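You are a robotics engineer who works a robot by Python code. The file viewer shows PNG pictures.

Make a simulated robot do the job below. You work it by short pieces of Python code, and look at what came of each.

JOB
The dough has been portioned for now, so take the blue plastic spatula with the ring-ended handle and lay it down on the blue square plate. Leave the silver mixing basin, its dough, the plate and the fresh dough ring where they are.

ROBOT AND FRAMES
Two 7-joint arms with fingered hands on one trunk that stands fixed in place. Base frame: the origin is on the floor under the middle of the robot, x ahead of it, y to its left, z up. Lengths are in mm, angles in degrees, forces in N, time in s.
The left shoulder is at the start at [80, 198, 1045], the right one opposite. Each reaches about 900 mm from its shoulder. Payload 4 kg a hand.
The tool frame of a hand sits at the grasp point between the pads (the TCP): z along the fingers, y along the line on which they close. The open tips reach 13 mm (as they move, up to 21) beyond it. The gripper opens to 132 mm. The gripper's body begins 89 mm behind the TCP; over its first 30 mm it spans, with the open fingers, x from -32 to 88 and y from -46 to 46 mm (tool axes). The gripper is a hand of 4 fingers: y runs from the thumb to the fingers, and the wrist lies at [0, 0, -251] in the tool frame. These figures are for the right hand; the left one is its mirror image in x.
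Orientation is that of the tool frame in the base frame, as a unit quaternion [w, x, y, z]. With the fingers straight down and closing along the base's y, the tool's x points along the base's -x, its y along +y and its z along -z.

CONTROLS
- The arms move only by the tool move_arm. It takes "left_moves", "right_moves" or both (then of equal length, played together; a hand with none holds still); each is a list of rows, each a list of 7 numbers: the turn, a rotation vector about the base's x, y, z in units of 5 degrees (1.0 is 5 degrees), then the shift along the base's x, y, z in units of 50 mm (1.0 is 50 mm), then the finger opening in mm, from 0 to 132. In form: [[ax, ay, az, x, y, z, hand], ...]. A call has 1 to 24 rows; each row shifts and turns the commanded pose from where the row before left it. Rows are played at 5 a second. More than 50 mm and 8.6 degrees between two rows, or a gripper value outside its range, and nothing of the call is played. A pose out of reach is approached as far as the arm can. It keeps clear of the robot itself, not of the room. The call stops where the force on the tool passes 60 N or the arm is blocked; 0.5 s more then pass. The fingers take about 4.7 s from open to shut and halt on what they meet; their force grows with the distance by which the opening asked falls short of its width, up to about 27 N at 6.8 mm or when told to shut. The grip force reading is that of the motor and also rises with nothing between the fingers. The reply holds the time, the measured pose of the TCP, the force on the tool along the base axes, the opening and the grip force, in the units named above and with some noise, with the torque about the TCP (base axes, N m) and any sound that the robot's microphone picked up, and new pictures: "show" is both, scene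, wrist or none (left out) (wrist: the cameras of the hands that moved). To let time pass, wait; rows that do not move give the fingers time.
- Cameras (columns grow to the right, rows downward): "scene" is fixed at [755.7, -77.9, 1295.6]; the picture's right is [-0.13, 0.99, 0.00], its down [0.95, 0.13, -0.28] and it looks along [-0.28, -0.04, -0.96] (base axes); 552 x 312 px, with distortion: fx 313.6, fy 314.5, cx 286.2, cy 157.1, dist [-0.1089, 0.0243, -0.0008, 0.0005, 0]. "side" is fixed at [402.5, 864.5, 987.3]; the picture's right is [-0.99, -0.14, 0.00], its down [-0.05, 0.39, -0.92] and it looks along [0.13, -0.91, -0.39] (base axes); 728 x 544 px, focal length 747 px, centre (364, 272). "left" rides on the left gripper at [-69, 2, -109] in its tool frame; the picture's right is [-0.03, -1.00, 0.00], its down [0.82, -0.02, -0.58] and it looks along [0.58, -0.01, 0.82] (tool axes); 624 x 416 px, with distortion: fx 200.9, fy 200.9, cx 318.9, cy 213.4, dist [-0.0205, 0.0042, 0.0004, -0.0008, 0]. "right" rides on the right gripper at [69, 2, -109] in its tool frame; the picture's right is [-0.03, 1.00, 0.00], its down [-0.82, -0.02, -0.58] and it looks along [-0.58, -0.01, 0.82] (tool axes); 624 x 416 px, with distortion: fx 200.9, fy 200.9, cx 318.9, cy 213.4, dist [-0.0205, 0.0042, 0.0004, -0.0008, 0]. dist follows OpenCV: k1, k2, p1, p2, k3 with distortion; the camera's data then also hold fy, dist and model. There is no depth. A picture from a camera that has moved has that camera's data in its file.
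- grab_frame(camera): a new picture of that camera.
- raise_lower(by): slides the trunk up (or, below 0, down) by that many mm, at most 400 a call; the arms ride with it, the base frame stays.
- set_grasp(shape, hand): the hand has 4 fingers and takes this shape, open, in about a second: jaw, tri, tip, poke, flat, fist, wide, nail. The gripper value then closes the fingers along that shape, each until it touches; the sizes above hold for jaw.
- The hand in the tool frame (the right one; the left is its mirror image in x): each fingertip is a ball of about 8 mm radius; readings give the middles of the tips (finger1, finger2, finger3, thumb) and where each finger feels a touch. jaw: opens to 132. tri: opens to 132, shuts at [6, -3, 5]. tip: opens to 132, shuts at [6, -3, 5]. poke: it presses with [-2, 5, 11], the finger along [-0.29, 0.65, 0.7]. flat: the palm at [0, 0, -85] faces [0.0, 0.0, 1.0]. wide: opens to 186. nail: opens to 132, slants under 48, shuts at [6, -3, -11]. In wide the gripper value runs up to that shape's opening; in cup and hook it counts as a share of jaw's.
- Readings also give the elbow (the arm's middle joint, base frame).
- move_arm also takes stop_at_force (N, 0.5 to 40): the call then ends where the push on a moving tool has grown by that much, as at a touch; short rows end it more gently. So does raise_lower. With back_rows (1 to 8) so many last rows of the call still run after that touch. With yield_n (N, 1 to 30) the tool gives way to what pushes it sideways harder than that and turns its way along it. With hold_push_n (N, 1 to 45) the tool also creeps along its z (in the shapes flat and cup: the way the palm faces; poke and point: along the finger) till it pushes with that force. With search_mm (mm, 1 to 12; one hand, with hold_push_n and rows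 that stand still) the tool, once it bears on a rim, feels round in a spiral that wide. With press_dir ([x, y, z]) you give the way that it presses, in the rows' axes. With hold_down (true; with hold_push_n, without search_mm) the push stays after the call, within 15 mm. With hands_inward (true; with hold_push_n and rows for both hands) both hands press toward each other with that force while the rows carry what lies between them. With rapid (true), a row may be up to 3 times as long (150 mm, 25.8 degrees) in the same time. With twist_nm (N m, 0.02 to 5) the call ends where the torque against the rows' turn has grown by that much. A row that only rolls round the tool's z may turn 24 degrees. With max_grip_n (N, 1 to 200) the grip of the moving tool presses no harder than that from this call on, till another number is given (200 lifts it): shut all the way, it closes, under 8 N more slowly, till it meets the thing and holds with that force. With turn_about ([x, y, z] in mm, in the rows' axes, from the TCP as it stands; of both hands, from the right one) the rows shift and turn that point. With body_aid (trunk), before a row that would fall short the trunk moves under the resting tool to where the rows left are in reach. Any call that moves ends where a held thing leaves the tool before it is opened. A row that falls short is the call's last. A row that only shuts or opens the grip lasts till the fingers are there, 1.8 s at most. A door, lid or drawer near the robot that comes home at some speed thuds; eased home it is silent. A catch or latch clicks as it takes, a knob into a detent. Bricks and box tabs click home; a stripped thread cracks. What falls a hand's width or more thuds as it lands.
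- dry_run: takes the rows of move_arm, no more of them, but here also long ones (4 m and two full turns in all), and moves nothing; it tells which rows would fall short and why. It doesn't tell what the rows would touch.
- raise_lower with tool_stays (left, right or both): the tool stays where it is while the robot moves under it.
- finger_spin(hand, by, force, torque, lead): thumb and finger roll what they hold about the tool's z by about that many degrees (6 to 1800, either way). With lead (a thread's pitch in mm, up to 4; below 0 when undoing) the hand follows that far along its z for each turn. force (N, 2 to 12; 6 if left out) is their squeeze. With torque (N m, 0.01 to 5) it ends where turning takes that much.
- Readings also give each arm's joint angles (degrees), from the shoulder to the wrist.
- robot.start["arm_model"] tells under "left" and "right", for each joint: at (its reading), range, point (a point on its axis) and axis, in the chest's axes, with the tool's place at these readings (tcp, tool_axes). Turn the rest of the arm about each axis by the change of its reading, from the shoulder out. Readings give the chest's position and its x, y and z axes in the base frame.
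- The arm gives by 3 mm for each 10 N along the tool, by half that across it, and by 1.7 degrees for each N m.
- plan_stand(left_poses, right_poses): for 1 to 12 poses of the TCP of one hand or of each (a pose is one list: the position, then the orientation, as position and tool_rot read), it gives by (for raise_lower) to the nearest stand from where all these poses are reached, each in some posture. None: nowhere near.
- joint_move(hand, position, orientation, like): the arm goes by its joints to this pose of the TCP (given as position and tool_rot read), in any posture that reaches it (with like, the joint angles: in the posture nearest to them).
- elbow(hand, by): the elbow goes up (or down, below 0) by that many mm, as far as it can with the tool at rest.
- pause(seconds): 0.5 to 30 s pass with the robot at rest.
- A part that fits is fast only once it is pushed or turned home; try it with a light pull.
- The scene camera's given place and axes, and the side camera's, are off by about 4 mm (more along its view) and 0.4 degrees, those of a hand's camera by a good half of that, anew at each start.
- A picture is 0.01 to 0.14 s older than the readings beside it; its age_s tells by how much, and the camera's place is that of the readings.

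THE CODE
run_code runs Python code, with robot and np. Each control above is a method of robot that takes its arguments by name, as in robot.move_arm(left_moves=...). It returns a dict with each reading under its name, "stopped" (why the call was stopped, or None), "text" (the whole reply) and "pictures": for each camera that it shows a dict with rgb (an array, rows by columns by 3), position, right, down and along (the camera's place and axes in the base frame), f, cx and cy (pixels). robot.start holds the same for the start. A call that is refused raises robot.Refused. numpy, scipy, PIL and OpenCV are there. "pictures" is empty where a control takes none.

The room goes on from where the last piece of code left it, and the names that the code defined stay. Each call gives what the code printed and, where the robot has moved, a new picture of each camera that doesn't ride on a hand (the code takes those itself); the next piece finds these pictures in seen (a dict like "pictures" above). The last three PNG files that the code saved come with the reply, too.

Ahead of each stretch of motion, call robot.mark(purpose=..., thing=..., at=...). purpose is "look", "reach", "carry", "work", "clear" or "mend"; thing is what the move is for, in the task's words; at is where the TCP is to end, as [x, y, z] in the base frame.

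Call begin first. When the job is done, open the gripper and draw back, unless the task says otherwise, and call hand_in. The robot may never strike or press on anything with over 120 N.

Request:
begin()

```text
The code runs in /workdir/runs/start0.
t: 0.0
left_position: [453.9, 62.1, 726.7]
left_tool_rot: [0.0, 0.0, 1.0, 0.0]
left_wrist_force: [-1.3, 0.3, 0.5]
left_moment: [0.0, 0.04, 0.01]
left_opening: 131.9
left_finger_force: 0.0
left_shape: jaw
left_fingertips: [[-18.1, 73.5, 4.5], [17.8, 74.3, 5.0], [17.9, -74.6, 5.5], [-17.3, -73.0, 5.2]]
left_joint angles: [-19.8, -21.1, 92.3, 46.8, 106.4, 163.3, -143.8]
left_elbow: [183.7, 162.0, 866.1]
right_position: [382.9, -342.5, 656.5]
right_tool_rot: [-0.001, 0.0, 1.0, 0.0]
right_wrist_force: [-0.2, 0.0, -0.1]
right_moment: [-0.01, -0.04, 0.01]
right_opening: 131.8
right_finger_force: 0.1
right_shape: jaw
right_fingertips: [[18.1, 74.1, 5.2], [-17.8, 74.2, 4.8], [-18.0, -74.4, 4.3], [18.5, -74.4, 5.7]]
right_joint angles: [25.6, -31.8, 72.5, 77.4, 105.8, 163.9, -9.7]
right_elbow: [123.7, -218.2, 800.1]
trunk travel left (down, up): [-454.0, 386.0]
chest position: [1.3, -0.5, 1044.3]
chest axes: [[1.0, -0.0002, -0.0015], [0.0002, 1.0, 0.0006], [0.0015, -0.0006, 1.0]]
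at 0 s; pictures: scene, side
```

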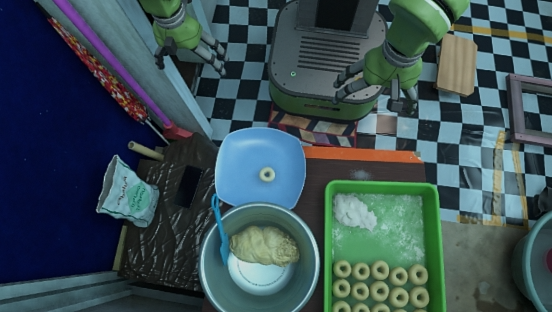

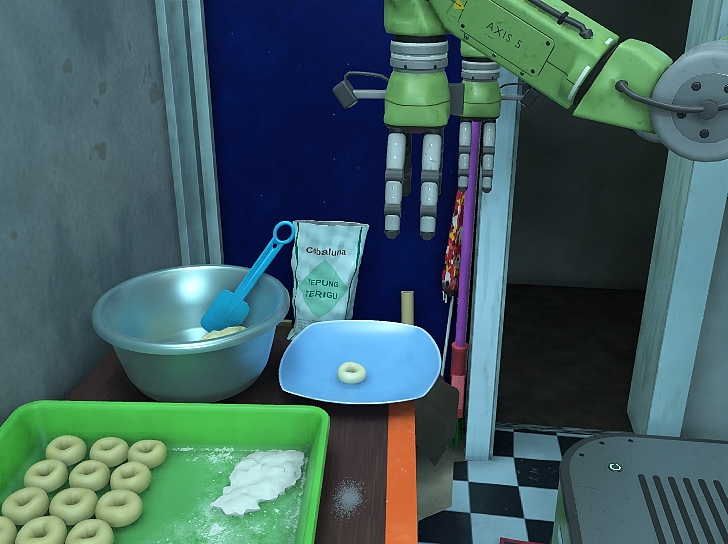

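```python
from PIL import Image
import cv2
print(robot.start.keys())
P=robot.start['pictures']
for k,v in P.items():
    print(k,{a:(b if a!='rgb' else b.shape) for a,b in v.items()})
def crop(rgb,box,s,name):
    im=Image.fromarray(rgb).crop(box); im=im.resize((im.width*s,im.height*s),Image.BICUBIC); im.save(name)
crop(P['scene']['rgb'],(180,110,340,312),6,'a.png')
crop(P['side']['rgb'],(80,200,460,420),4,'b.png')
r=robot.grab_frame(camera='right'); print(r.keys()); print({a:(b if a!='rgb' else b.shape) for a,b in r['pictures']['right'].items()})
Image.fromarray(r['pictures']['right']['rgb']).resize((1248,832)).save('c.png')
print(robot.start['arm_model'])
```

```text
dict_keys(['stopped', 'text', 't', 'left_position', 'left_tool_rot', 'left_wrist_force', 'left_moment', 'left_opening', 'left_finger_force', 'left_shape', 'left_fingertips', 'left_joint angles', 'left_elbow', 'right_position', 'right_tool_rot', 'right_wrist_force', 'right_moment', 'right_opening', 'right_finger_force', 'right_shape', 'right_fingertips', 'right_joint angles', 'right_elbow', 'trunk travel left (down, up)', 'chest position', 'chest axes', 'pictures', 'arm_model'])
scene {'position': array([ 755.7,  -77.9, 1295.6]), 'right': array([-0.1342,  0.991 ,  0.    ]), 'down': array([ 0.952 ,  0.1289, -0.2776]), 'along': array([-0.2751, -0.0372, -0.9607]), 'f': 313.6, 'cx': 286.2, 'cy': 157.1, 'fy': 314.5, 'dist': array([-0.1089,  0.0243, -0.0008,  0.0005,  0.    ]), 'model': 'radial', 'age_s': 0.112, 'rgb': (312, 552, 3)}
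right {'position': array([ 314.1, -339.9,  766.6]), 'right': array([2.630e-02, 9.997e-01, 2.000e-04]), 'down': array([ 0.8174, -0.0216,  0.5757]), 'along': array([ 0.5755, -0.015 , -0.8177]), 'f': 200.9, 'cx': 318.9, 'cy': 213.4, 'fy': 200.9, 'dist': array([-0.0205,  0.0042,  0.0004, -0.0008,  0.    ]), 'model': 'radial', 'age_s': 0.128, 'rgb': (416, 624, 3)}
left {'position': array([522.8,  64. , 836.5]), 'right': array([ 2.530e-02, -9.997e-01, -7.000e-04]), 'down': array([-0.8154, -0.021 ,  0.5785]), 'along': array([-0.5783, -0.0141, -0.8157]), 'f': 200.9, 'cx': 318.9, 'cy': 213.4, 'fy': 200.9, 'dist': array([-0.0205,  0.0042,  0.0004, -0.0008,  0.    ]), 'model': 'radial', 'age_s': 0.119, 'rgb': (416, 624, 3)}
side {'position': array([402.5, 864.5, 987.3]), 'right': array([-0.9905, -0.1377,  0.    ]), 'down': array([-0.0535,  0.385 , -0.9214]), 'along': array([ 0.1269, -0.9126, -0.3887]), 'f': 747.3, 'cx': 364.0, 'cy': 272.0, 'age_s': 0.125, 'rgb': (544, 728, 3)}
dict_keys(['stopped', 'text', 'taken', 'pictures'])
{'position': array([ 314.1, -339.9,  766.6]), 'right': array([2.630e-02, 9.997e-01, 2.000e-04]), 'down': array([ 0.8174, -0.0216,  0.5757]), 'along': array([ 0.5755, -0.015 , -0.8177]), 'f': 200.9, 'cx': 318.9, 'cy': 213.4, 'fy': 200.9, 'dist': array([-0.0205,  0.0042,  0.0004, -0.0008,  0.    ]), 'model': 'radial', 'age_s': 0.128, 'rgb': (416, 624, 3)}
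{'left': {'at': [-19.81, -21.1, 92.25, 46.82, 106.38, 163.31, -143.82], 'range': [[-107.0, 107.0], [-66.0, 124.0], [-26.0, 95.0], [2.0, 147.0], [-164.0, 164.0], [-164.0, 164.0], [-172.0, 172.0]], 'point': [[78.3, 198.2, 100.2], [78.4, 198.1, 0.1], [21.8, 218.5, -156.6], [182.3, 160.7, -176.5], [279.3, 125.8, -162.4], [451.5, 63.7, -64.7], [451.7, 63.6, -134.7]], 'axis': [[-0.0015, 0.0006, 1.0], [-0.3389, -0.9408, 0.0], [-0.3389, -0.9408, 0.0], [-0.3389, -0.9408, 0.0], [-0.8302, 0.2991, -0.4705], [-0.7002, 0.5118, 0.4978], [-0.0024, 0.0014, 1.0]], 'slides': [False, False, False, False, False, False, False], 'tcp': [452.1, 63.4, -316.1], 'tool_axes': [[-1.0, -0.0002, -0.0024], [-0.0002, 1.0, -0.0014], [0.0024, -0.0014, -1.0]]}, 'right': {'at': [25.55, -31.83, 72.52, 77.38, 105.83, 163.87, -9.71], 'range': [[-107.0, 107.0], [-66.0, 124.0], [-26.0, 95.0], [2.0, 147.0], [-164.0, 164.0], [-164.0, 164.0], [-172.0, 172.0]], 'point': [[78.3, -196.9, 100.4], [78.4, -196.9, 0.4], [-1.3, -158.8, -142.5], [122.3, -217.9, -246.1], [215.3, -262.3, -231.8], [380.3, -341.2, -133.8], [380.5, -341.3, -203.8]], 'axis': [[0.0015, -0.0006, -1.0], [-0.4313, -0.9022, -0.0001], [-0.4313, -0.9022, -0.0001], [-0.4313, -0.9022, -0.0001], [0.7953, -0.3803, 0.472], [0.8545, -0.1466, -0.4983], [0.0021, -0.0005, -1.0]], 'slides': [False, False, False, False, False, False, False], 'tcp': [380.8, -341.4, -385.2], 'tool_axes': [[-1.0, 0.0003, -0.0021], [0.0003, 1.0, -0.0005], [0.0021, -0.0005, -1.0]]}}
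at 0 s; pictures: a.png, b.png, c.png
```

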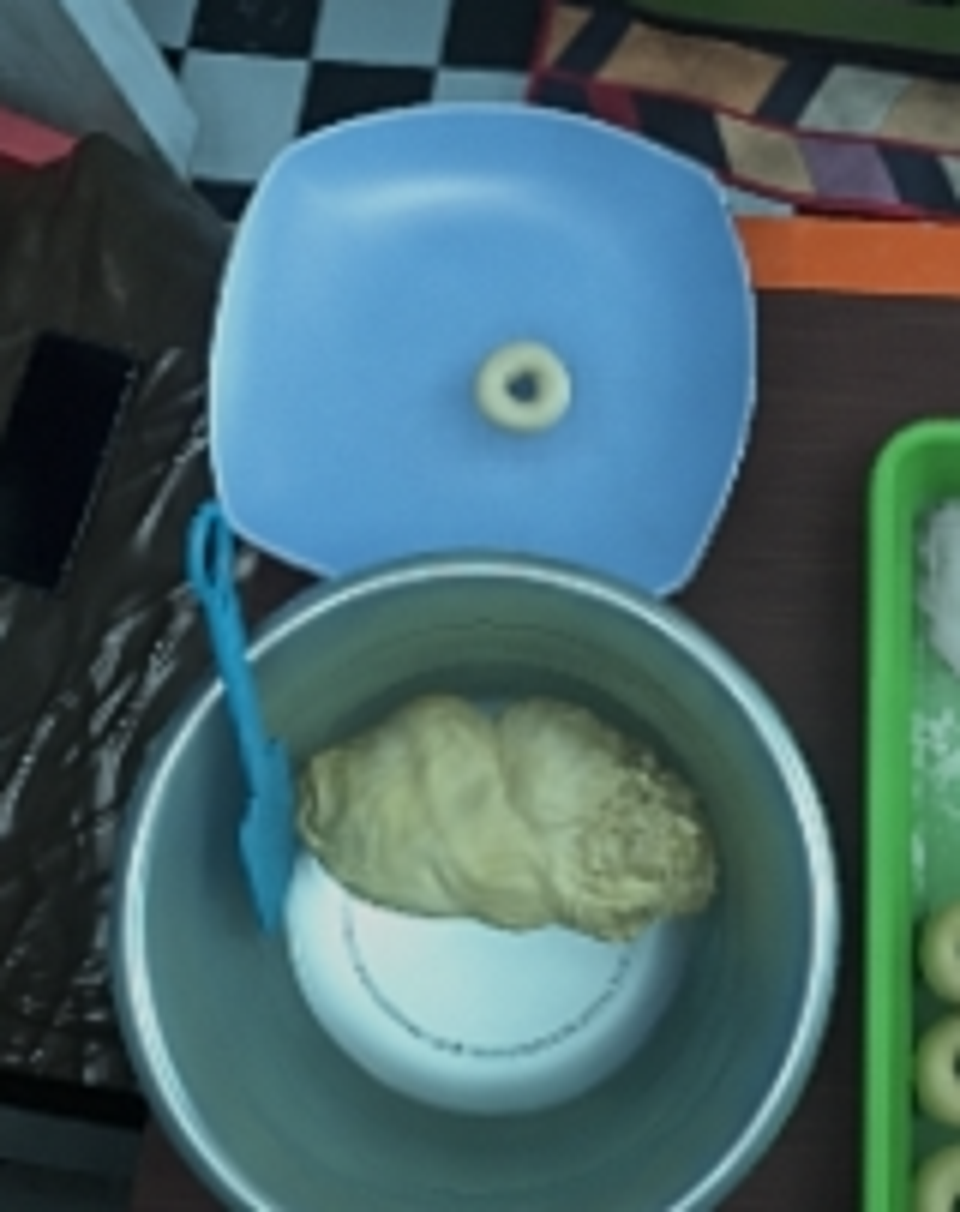

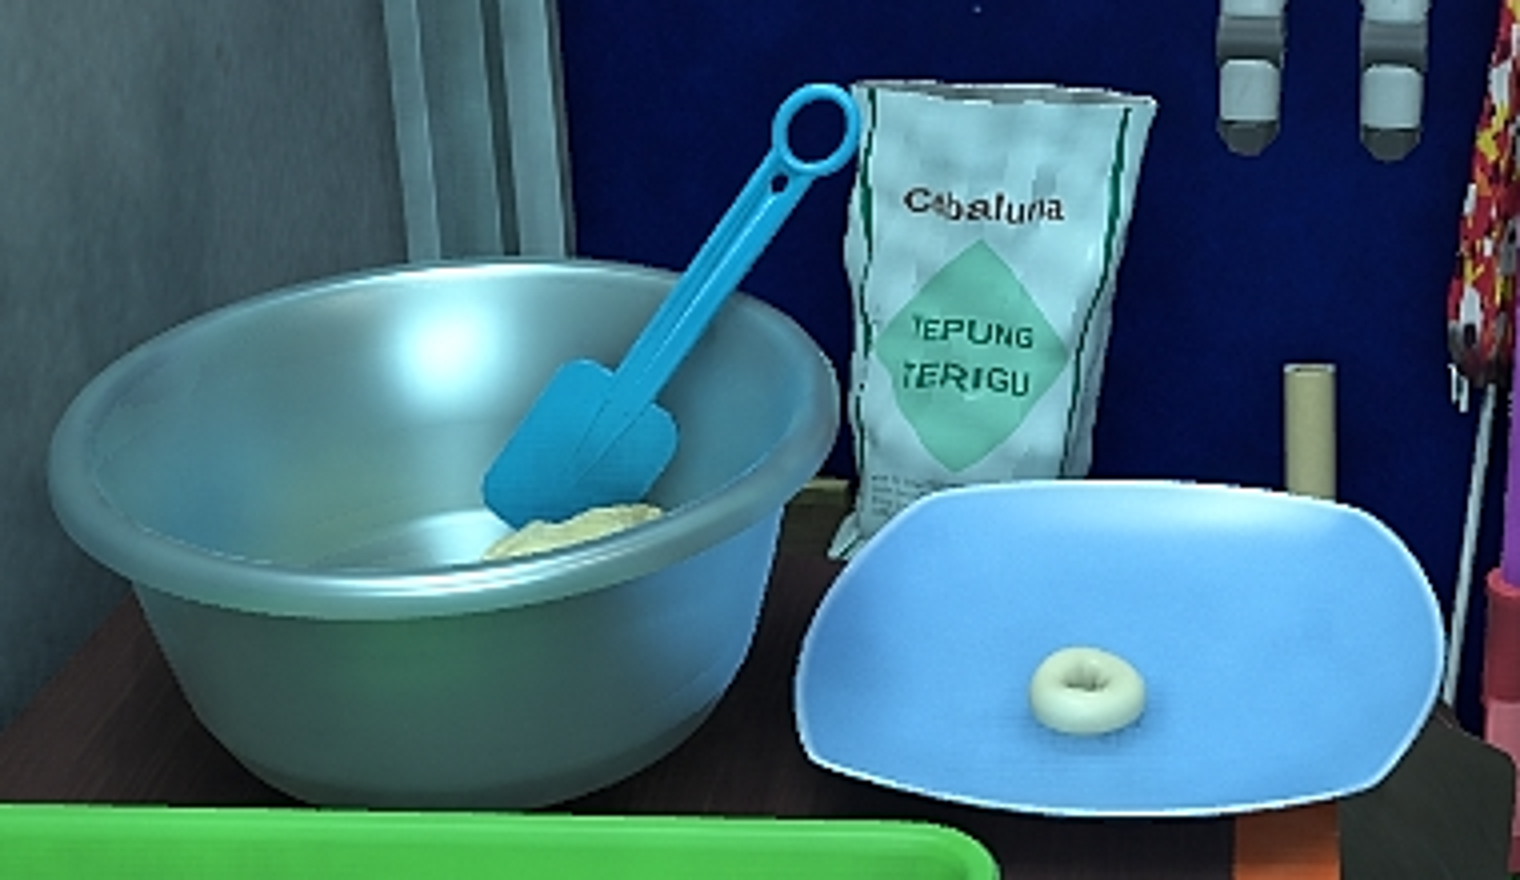

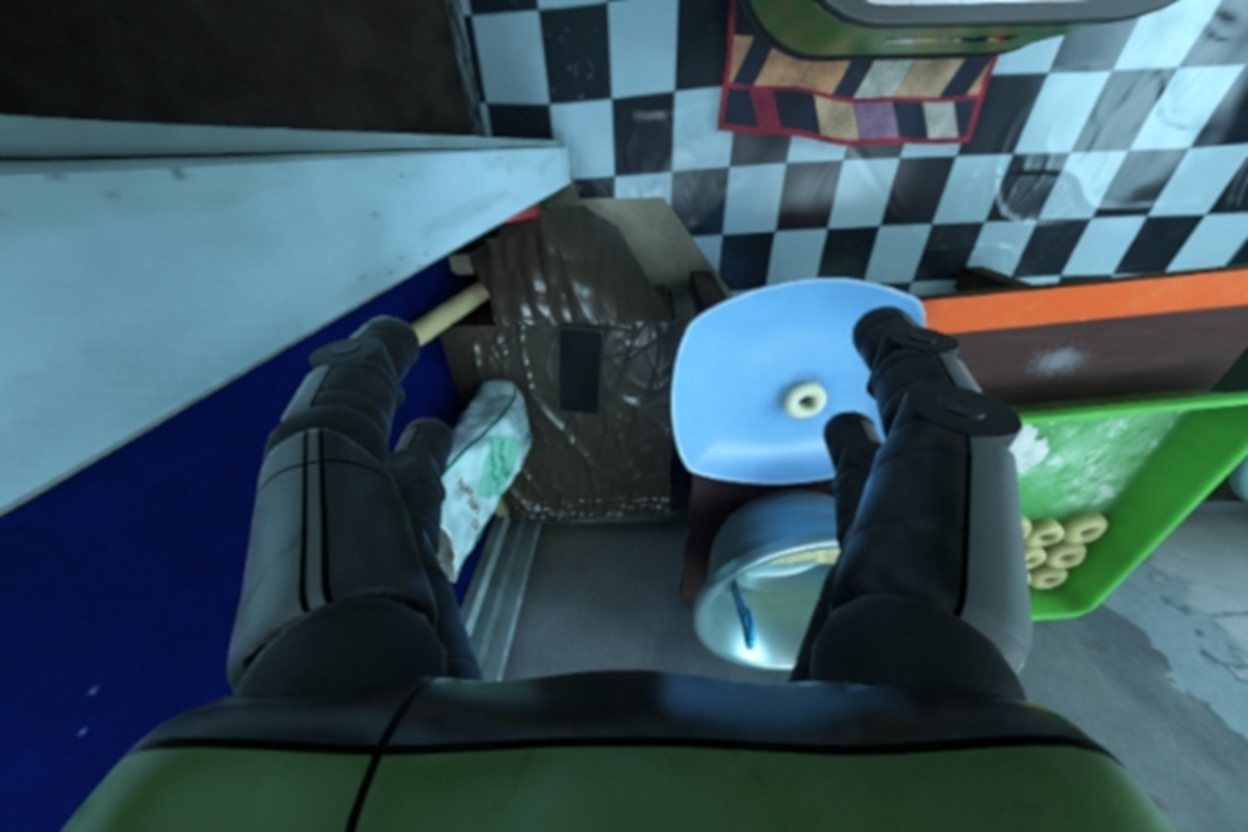

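```python
from scipy.spatial.transform import Rotation as Rot
from scipy.optimize import least_squares
np.set_printoptions(precision=3,suppress=True)
def K(c): return np.array([[c['f'],0,c['cx']],[0,c.get('fy',c['f']),c['cy']],[0,0,1.]])
def Rm(c): return np.array([c['right'],c['down'],c['along']],float)
def ray(c,u,v):
    p=cv2.undistortPoints(np.array([[[u,v]]],float),K(c),np.array(c.get('dist',np.zeros(5)),float))[0,0]
    d=Rm(c).T@np.array([p[0],p[1],1]); return np.array(c['position'],float),d/np.linalg.norm(d)
def proj(c,X):
    X=np.atleast_2d(X).astype(float); Xc=(X-np.array(c['position']))@Rm(c).T
    p,_=cv2.projectPoints(Xc,np.zeros(3),np.zeros(3),K(c),np.array(c.get('dist',np.zeros(5)),float)); return p[:,0]
def tri(*obs):
    A=np.zeros((3,3));b=np.zeros(3);rs=[ray(*o) for o in obs]
    for o,d in rs:
        M=np.eye(3)-np.outer(d,d);A+=M;b+=M@o
    X=np.linalg.solve(A,b); return X,[round(float(np.linalg.norm(np.cross(X-o,d))),1) for o,d in rs]
def onz(c,u,v,z):
    o,d=ray(c,u,v); return o+d*(z-o[2])/d[2]
def avg(cam,n=8):
    fs=[robot.grab_frame(camera=cam)['pictures'][cam] for i in range(n)]
    c=dict(fs[0]); c['rgb']=np.mean([f['rgb'].astype(float) for f in fs],0).round().astype(np.uint8); return c
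S=avg('scene');D=avg('side');Rc=avg('right');Lc=avg('left')
def sc(x,y): return (S,180+(x+.5)/6-.5,110+(y+.5)/6-.5)
def sd(x,y): return (D,80+(x+.5)/4-.5,200+(y+.5)/4-.5)
def rc(x,y): return (Rc,(x+.5)/2-.5,(y+.5)/2-.5)
print('ring hole',tri(sc(211,552),sd(816,129)))
print('dough ring',tri(sc(522,386),sd(1087,680)), tri(sc(522,386),sd(1087,680),rc(806,400)))
print('blade root',tri(sc(262,785),sd(628,395)))
print('blade corner',tri(sc(270,932),sd(485,490)))
for n,a,b,c in [('near right',(283,152),(1370,512),(688,325)),('near left',(718,175),(1385,785),(922,300)),('far left',(683,590),(808,757),None),('far right',(228,525),(925,493),(688,472))]:
    print(n,tri(sc(*a),sd(*b)), tri(sc(*a),sd(*b),rc(*c)) if c else '')
crop(S['rgb'],(200,185,250,275),12,'a.png')
crop(D['rgb'],(190,210,310,345),9,'b.png')
crop(Rc['rgb'],(325,125,475,345),6,'c.png')
```

```text
ring hole (array([ 683.687, -252.971,  576.376]), [6.2, 6.2])
dough ring (array([ 559.672, -162.504,  381.835]), [6.2, 6.2]) (array([ 557.394, -160.077,  381.574]), [5.7, 7.8, 5.2])
blade root (array([ 767.439, -241.254,  456.65 ]), [5.9, 5.9])
blade corner (array([ 831.797, -235.197,  410.139]), [6.1, 6.1])
near right (array([ 457.43 , -301.435,  393.905]), [5.3, 5.3]) (array([ 457.291, -298.306,  395.858]), [5.9, 5.4, 2.6])
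near left (array([438.653, -80.307, 394.369]), [3.7, 3.7]) (array([438.138, -79.183, 395.215]), [3.5, 4.2, 1.6])
far left (array([650.476, -70.046, 394.497]), [6.1, 6.1]) 
far right (array([ 650.798, -291.768,  394.319]), [7.2, 7.2]) (array([ 649.413, -289.674,  393.743]), [7.1, 7.9, 4.0])
at 0 s; pictures: a.png, b.png, c.png
```

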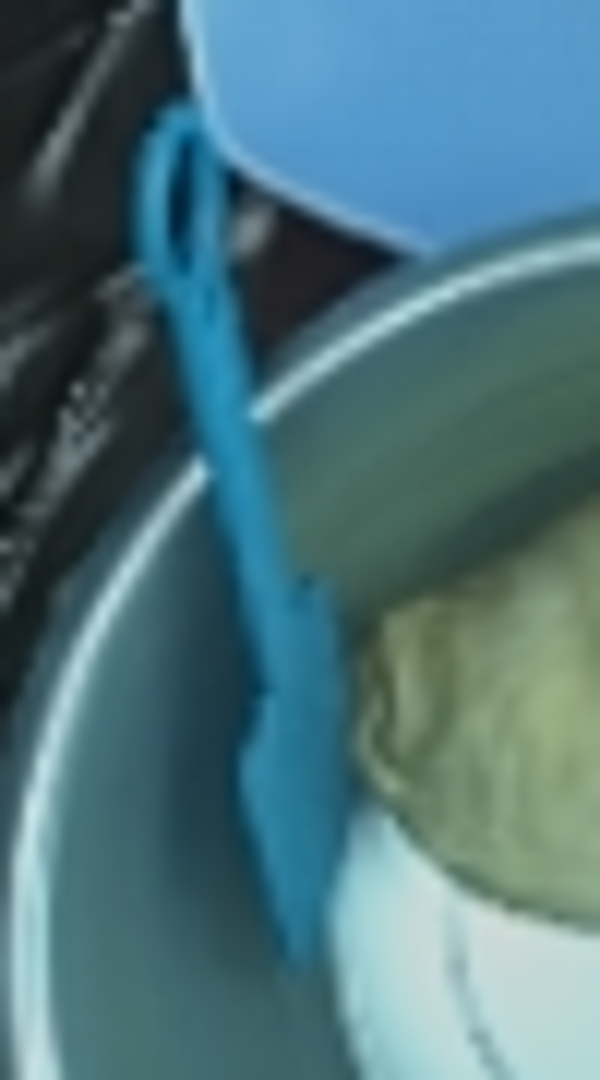

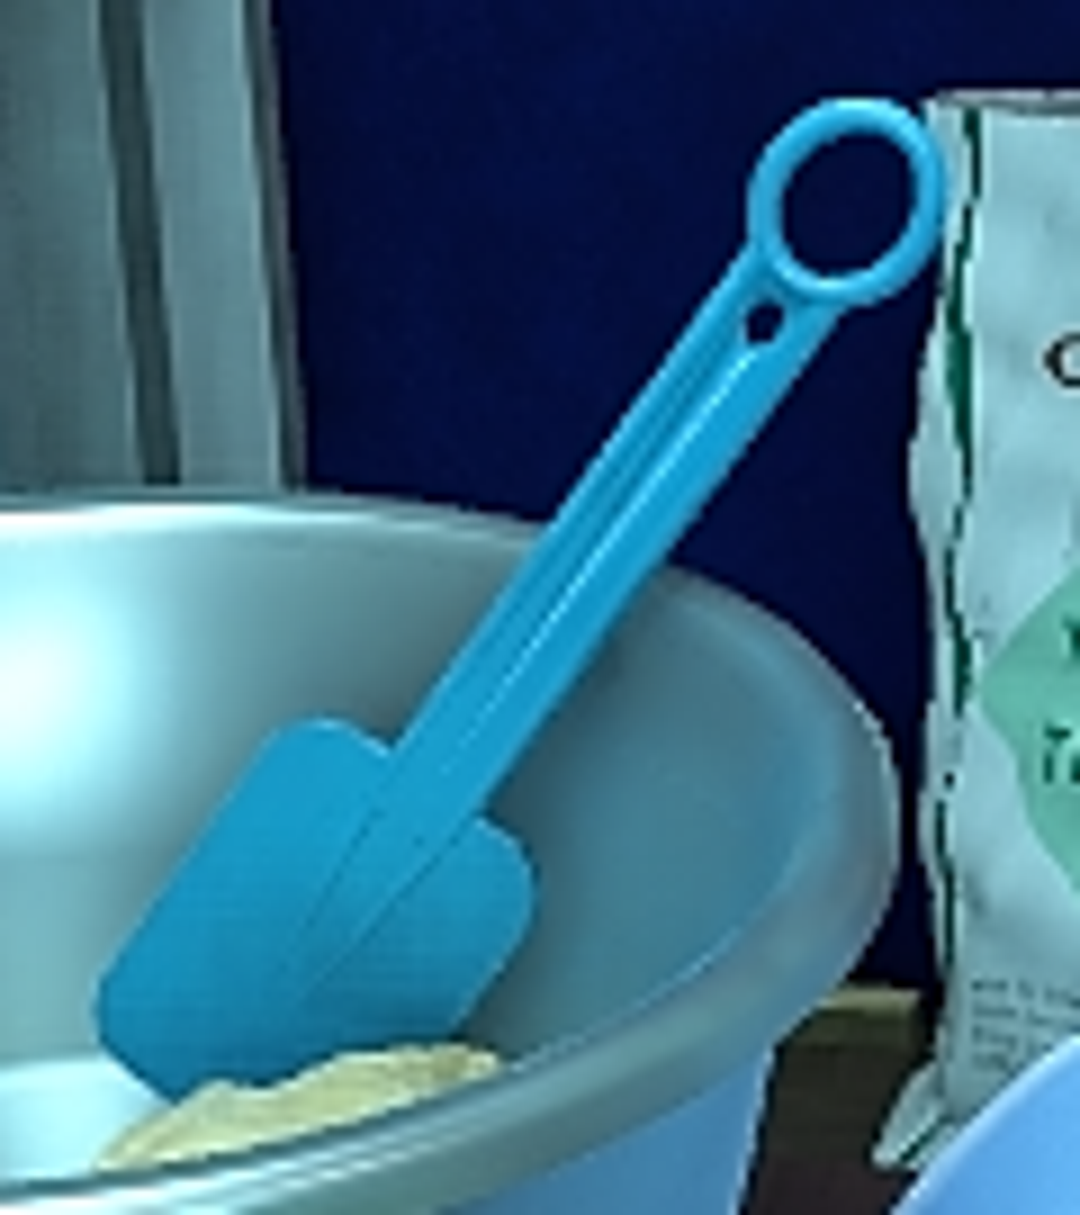

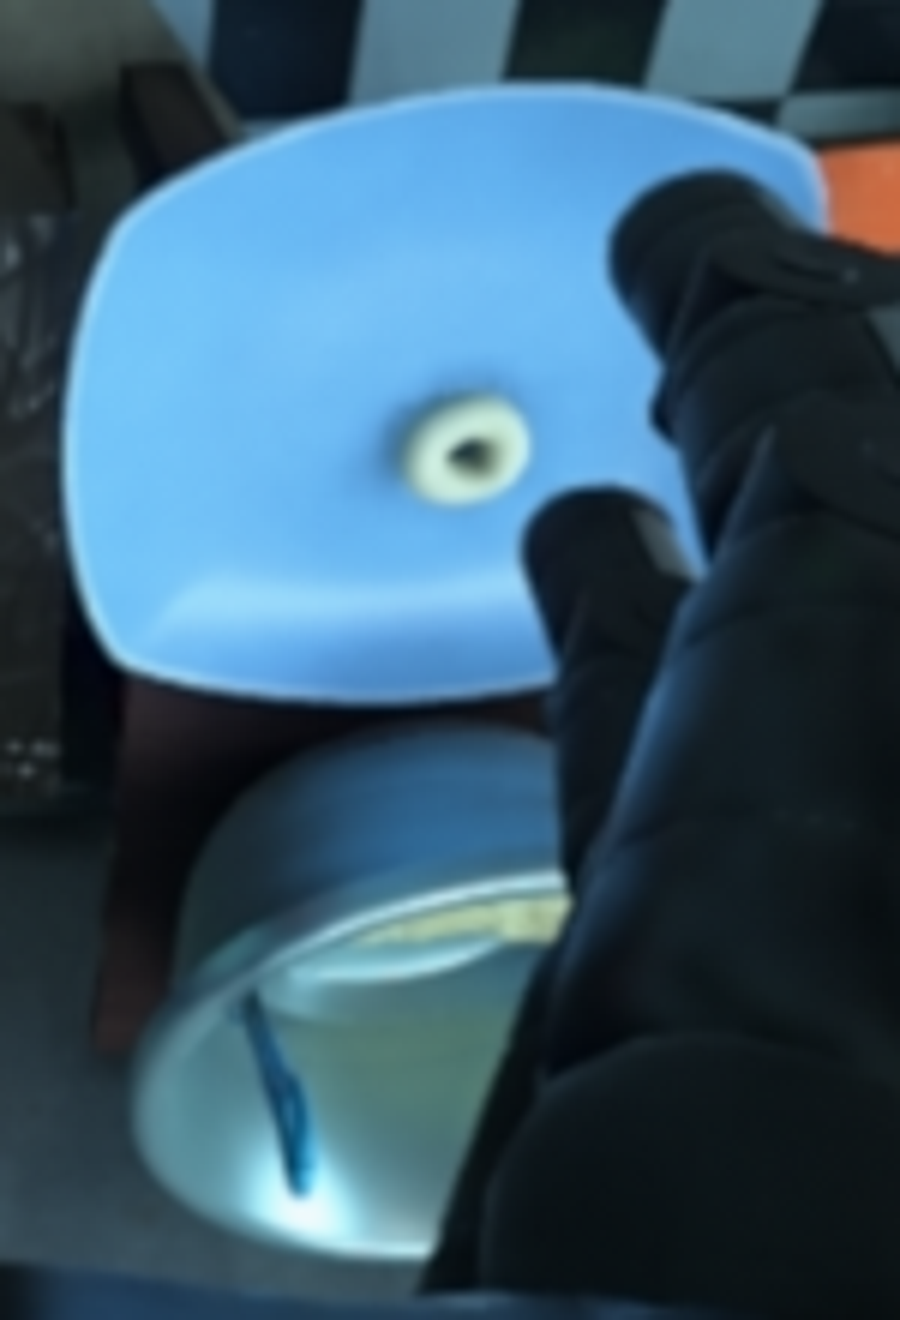

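```python
st=robot.start
def Rq(q): return Rot.from_quat([q[1],q[2],q[3],q[0]]).as_matrix()
def Qr(R): 
    q=Rot.from_matrix(R).as_quat(); return [float(q[3]),float(q[0]),float(q[1]),float(q[2])]
def tips(r,h): return np.array(r[h+'_position'])+np.array(r[h+'_fingertips'])@Rq(r[h+'_tool_rot']).T
from PIL import ImageDraw
def view(c,box,s,pts=None,lines=None,gam=1):
    rgb=(255*(c['rgb']/255.)**gam).astype(np.uint8)
    im=Image.fromarray(rgb).crop(box); im=im.resize((im.width*s,im.height*s),Image.BICUBIC); d=ImageDraw.Draw(im)
    f=lambda X:(proj(c,X)+.5-np.array(box[:2]))*s
    if pts is not None:
        for p in f(pts): d.ellipse([p[0]-3,p[1]-3,p[0]+3,p[1]+3],outline=(255,0,0),width=2)
    for L in (lines or []): d.line([tuple(p) for p in f(L)],fill=(255,60,0),width=1)
    return im
TP=np.vstack([tips(st,'left'),tips(st,'right')]); print(TP); print(proj(S,TP)); print(proj(D,TP))
view(S,(140,20,440,130),5,TP,gam=.6).save('a.png')
view(D,(370,130,510,250),8,TP,gam=.6).save('b.png')
view(Lc,(0,0,624,416),2,TP).save('c.png')
```

```text
[[ 472.     135.6    722.2  ]
 [ 436.1    136.4    721.7  ]
 [ 436.     -12.5    721.2  ]
 [ 471.2    -10.9    721.5  ]
 [ 364.79  -268.4    651.336]
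 [ 400.69  -268.3    651.664]
 [ 400.891 -416.9    652.164]
 [ 364.389 -416.9    650.837]]
[[410.016 115.589]
 [410.509  99.767]
 [338.817  90.241]
 [338.203 105.81 ]
 [228.681  64.857]
 [225.724  78.038]
 [165.09   71.563]
 [169.143  58.744]]
[[394.322 233.453]
 [428.838 235.803]
 [436.078 194.431]
 [407.066 193.411]
 [488.596 191.713]
 [465.294 190.61 ]
 [466.389 165.921]
 [487.573 167.416]]
at 0 s; pictures: a.png, b.png, c.png
```

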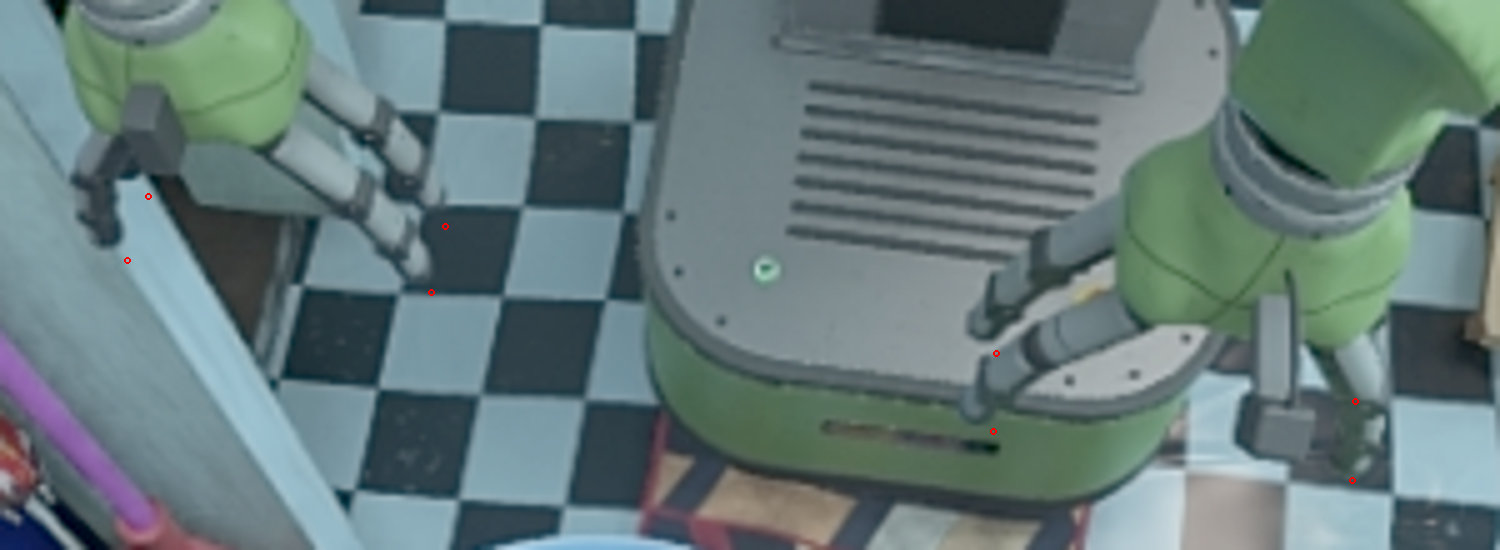

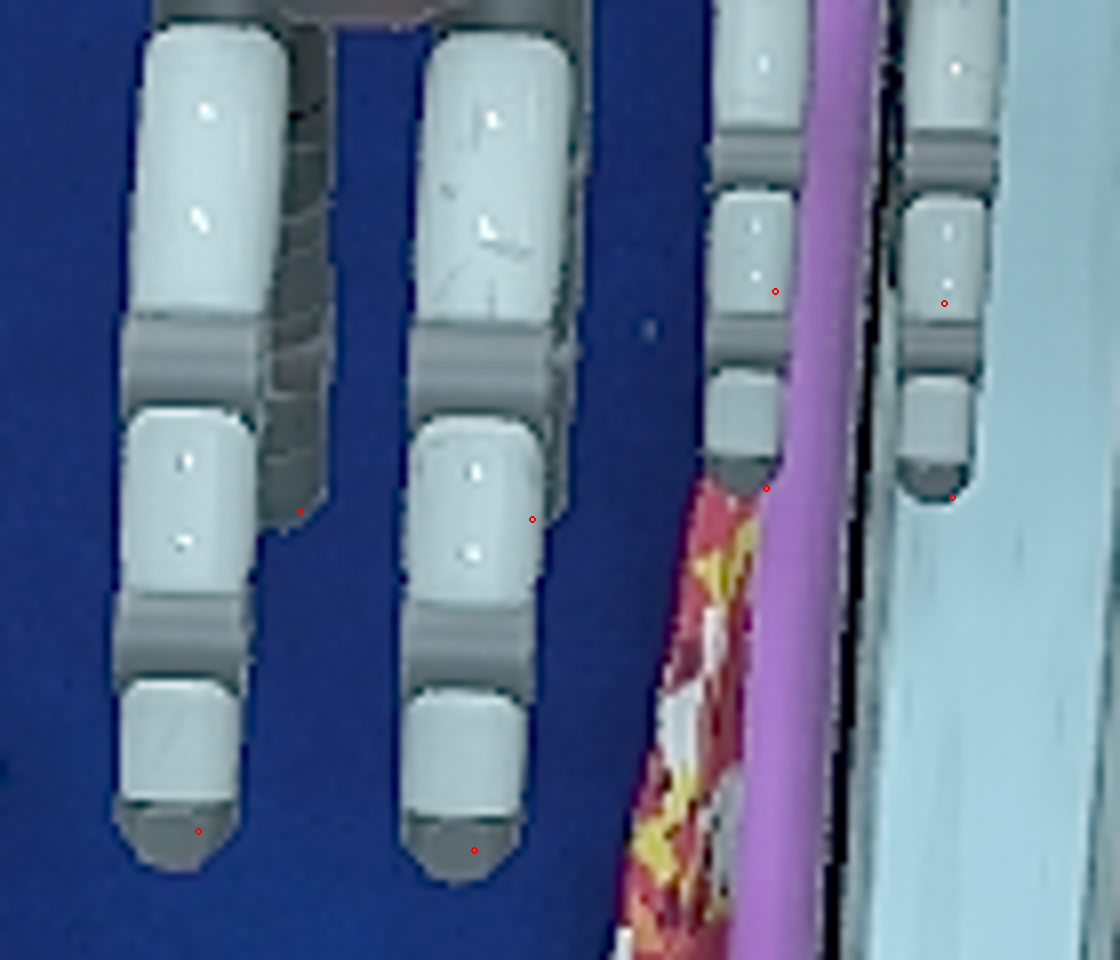

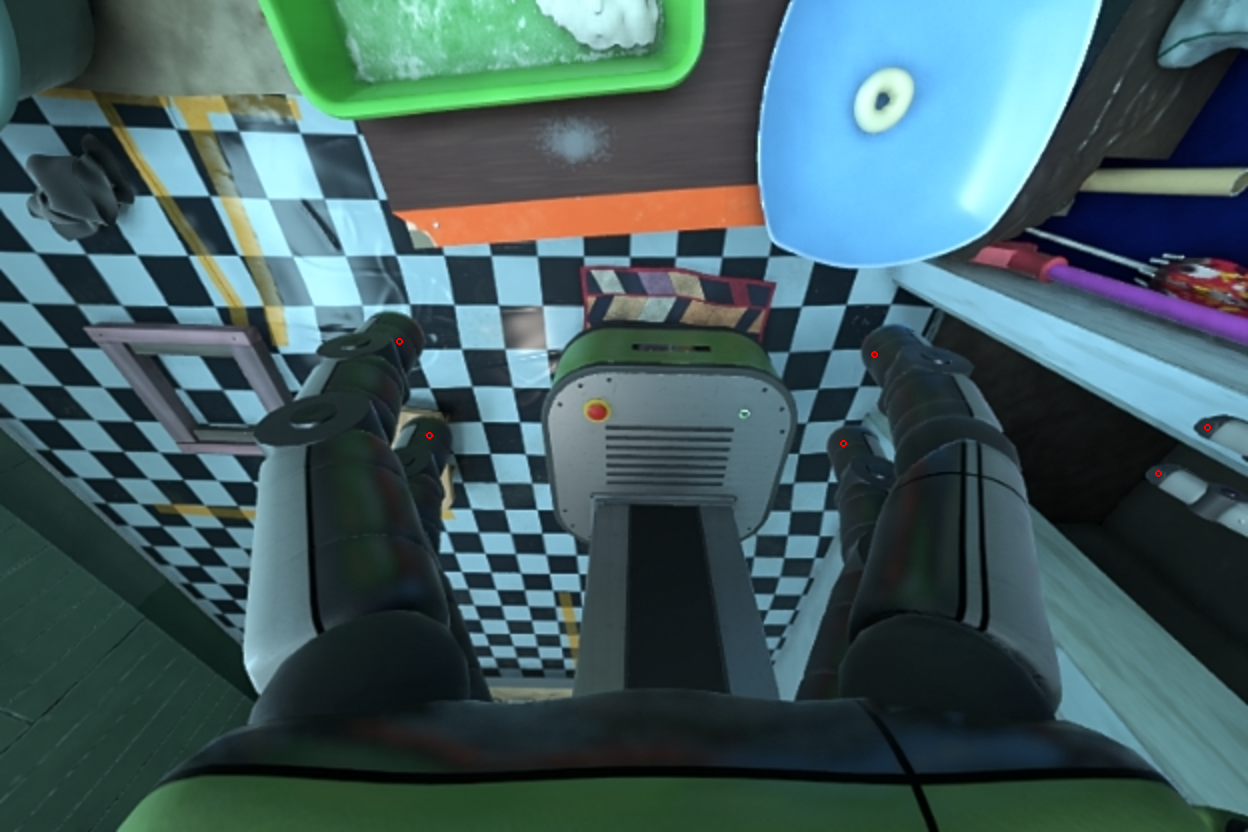

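```python
def px(box,s,x,y): return (box[0]+(x+.5)/s-.5,box[1]+(y+.5)/s-.5)
cams={'S':S,'D':D,'R':Rc,'L':Lc}
s5=lambda x,y:px((140,20),5,x,y); d8=lambda x,y:px((370,130),8,x,y); h2=lambda x,y:px((0,0),2,x,y)
s6=lambda x,y:px((180,110),6,x,y); d4=lambda x,y:px((80,200),4,x,y); r6=lambda x,y:px((325,125),6,x,y)
s12=lambda x,y:px((200,185),12,x,y); d9=lambda x,y:px((190,210),9,x,y)
known=[('S',2,s5(981,325)),('S',3,s5(975,406)),('S',4,s5(432,200)),('S',5,s5(418,272)),('S',6,s5(110,236)),
('D',0,d8(177,815)),('D',1,d8(461,828)),('D',3,d8(282,487)),('D',4,d8(933,468)),('D',5,d8(741,460)),('L',4,h2(1157,474)),('L',5,h2(1208,428))]
shared={'led':{'S':s5(766,269),'L':h2(744,413),'D':(615.5,466.5)},
'flour':{'S':(360,174),'D':(347,497),'L':h2(574,141),'R':h2(1058,361)},
'dring':{'S':s6(523,387),'D':d4(1087,689),'L':h2(884,100),'R':r6(467,450)},
'pnl':{'S':s6(718,175),'D':d4(1385,785),'R':r6(815,157),'L':h2(772,240)},
'pnr':{'S':s6(283,152),'D':d4(1370,512),'R':r6(125,225)},
'pfr':{'S':s6(228,525),'D':d4(925,493),'R':r6(118,660)},
'pfl':{'S':s6(683,590),'D':d4(808,757)},
'hole':{'S':s12(181,203),'D':d9(846,203),'R':r6(292,1118)},
'hole2':{'S':s12(206,303),'D':d9(762,322)}}
names=list(shared); ck=list(cams)
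def adj(c,p):
    c=dict(c); R=Rot.from_rotvec(np.radians(p[3:])).as_matrix()
    c['position']=np.array(c['position'])+p[:3]
    for k in('right','down','along'): c[k]=R@np.array(c[k])
    return c
X0=np.array([tri(*[(cams[k],*v) for k,v in shared[n].items()])[0] for n in names])
def res(p):
    C={k:adj(cams[k],p[6*i:6*i+6]) for i,k in enumerate(ck)}; X=p[24:].reshape(-1,3); r=[]
    for i,k in enumerate(ck):
        s=1 if k in'SD' else .6; r+=list(p[6*i:6*i+3]/(4*s))+list(p[6*i+3:6*i+6]/(.4*s))
    for k,i,uv in known: r+=list((proj(C[k],TP[i])[0]-uv)/.8)
    for n,x in zip(names,X):
        for k,uv in shared[n].items(): r+=list((proj(C[k],x)[0]-uv)/(.5 if n in('led','dring','hole','hole2') else 1))
    return np.array(r)
o=least_squares(res,np.r_[np.zeros(24),X0.ravel()],loss='soft_l1')
print(o.x[:24].reshape(4,6)); print(np.round(o.fun[24:],1))
C={k:adj(cams[k],o.x[6*i:6*i+6]) for i,k in enumerate(ck)}
XX=dict(zip(names,o.x[24:].reshape(-1,3)))
for n in XX: print(n,XX[n])
print('root',tri((C['S'],*s12(290,650)),(C['D'],*d9(437,783))))
print('root upper',tri((C['S'],*s12(268,695)),(C['D'],*d9(392,752))))
print('root lower',tri((C['S'],*s12(298,585)),(C['D'],*d9(482,815))))
print('corner',tri((C['S'],*s12(298,968)),(C['D'],*d9(97,1020))))
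```

```text
[[ 3.994  3.722 -2.173  0.238 -0.403 -0.182]
 [-0.717 -0.993  1.486  0.333 -0.122 -0.175]
 [ 0.595 -1.767  4.16  -0.105 -0.255 -0.081]
 [ 0.385 -0.076  0.001  0.124  0.149  0.065]]
[ 0.3  0.8  1.   0.  -0.3  0.9 -0.5 -0.6  0.5  0.5  0.5 -0.7 -0.7  0.1
  0.   0.1  0.5  0.2  1.3  0.2  1.1 -0.2 -0.2 -0.1 -0.2  0.2 -0.3 -0.5
  0.2 -0.2  0.6  0.3  0.5 -0.   0.2 -0.5 -0.1  0.1  0.2 -0.3 -0.5 -0.2
 -0.3  0.4 -0.5  0.3 -0.5 -0.5 -3.   0.   0.  -0.3 -0.2  0.8  0.2 -0.3
 -1.1 -0.3 -0.1 -1.  -0.2  0.2  0.2  0.1  0.1  0.1 -0.1 -0.5 -0.2  0.
 -0.3  0.1  0.3  0.5  0.1  0.5 -0.  -0.2 -0.1  0. ]
led [ 144.517 -127.572  253.617]
flour [524.476 126.822 363.763]
dring [ 562.854 -155.913  373.945]
pnl [443.971 -74.35  390.559]
pnr [ 460.875 -294.127  389.182]
pfr [ 654.001 -287.288  388.513]
pfl [653.733 -64.685 391.427]
hole [ 685.898 -249.498  570.433]
hole2 [ 702.056 -245.983  548.4  ]
root (array([ 766.497, -235.211,  457.113]), [0.3, 0.3])
root upper (array([ 776.058, -237.585,  461.76 ]), [0.8, 0.8])
root lower (array([ 755.332, -235.92 ,  451.38 ]), [2.7, 2.7])
corner (array([ 836.308, -231.454,  404.817]), [0.7, 0.7])
at 0 s; pictures: none, as the robot has not moved
```

```python
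out9=[(752,240),(570,500),(392,752),(360,727),(320,717),(280,735),(190,860),(105,982),(95,1015),(110,1052),(170,1100)]
out9b=[(455,1040),(500,975),(535,915),(537,875),(520,840),(484,815),(660,565),(842,308)]
th=np.linspace(0,2*np.pi,30)
ringo=[(752,240),(750,185),(775,135),(815,104),(865,96),(912,113),(940,155),(946,205),(925,258),(885,295),(842,308)]
ringi=[(780,215),(790,170),(820,140),(860,130),(895,145),(914,185),(903,235),(870,268),(830,277),(795,257),(780,215)]
def onplane(c,uv,p,n):
    o,d=ray(c,*uv); return o+d*((p-o)@n)/(d@n)
H=XX['hole']; root=np.array([766.5,-235.2,457.1])
def frame(H,root,roll):
    a=(root-H)/np.linalg.norm(root-H); n=np.cross([0,0,1.],a); n/=np.linalg.norm(n)
    n=Rot.from_rotvec(a*np.radians(roll)).apply(n); return a,n,np.cross(a,n)
ims=[];ims2=[]
for roll in(0,8,16,24):
    a,n,w=frame(H,root,roll); print(roll,a,n,w)
    Ls=[np.array([onplane(C['D'],d9(*p),H,n) for p in L]) for L in(out9,out9b,ringo,ringi)]
    ims.append(np.array(view(C['S'],(205,188,237,272),12,lines=Ls)))
    ims2.append(np.array(view(C['R'],(360,280,385,330),15,lines=Ls,gam=.7)))
Image.fromarray(np.hstack(ims)).save('a.png');Image.fromarray(np.hstack(ims2)).save('b.png')
```

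```text
0 [ 0.577  0.102 -0.811] [-0.175  0.985  0.   ] [0.798 0.142 0.586]
8 [ 0.577  0.102 -0.811] [-0.062  0.995  0.081] [0.815 0.003 0.58 ]
16 [ 0.577  0.102 -0.811] [0.052 0.986 0.161] [ 0.815 -0.135  0.563]
24 [ 0.577  0.102 -0.811] [0.165 0.957 0.238] [ 0.8   -0.271  0.535]
at 0 s; pictures: a.png, b.png
```

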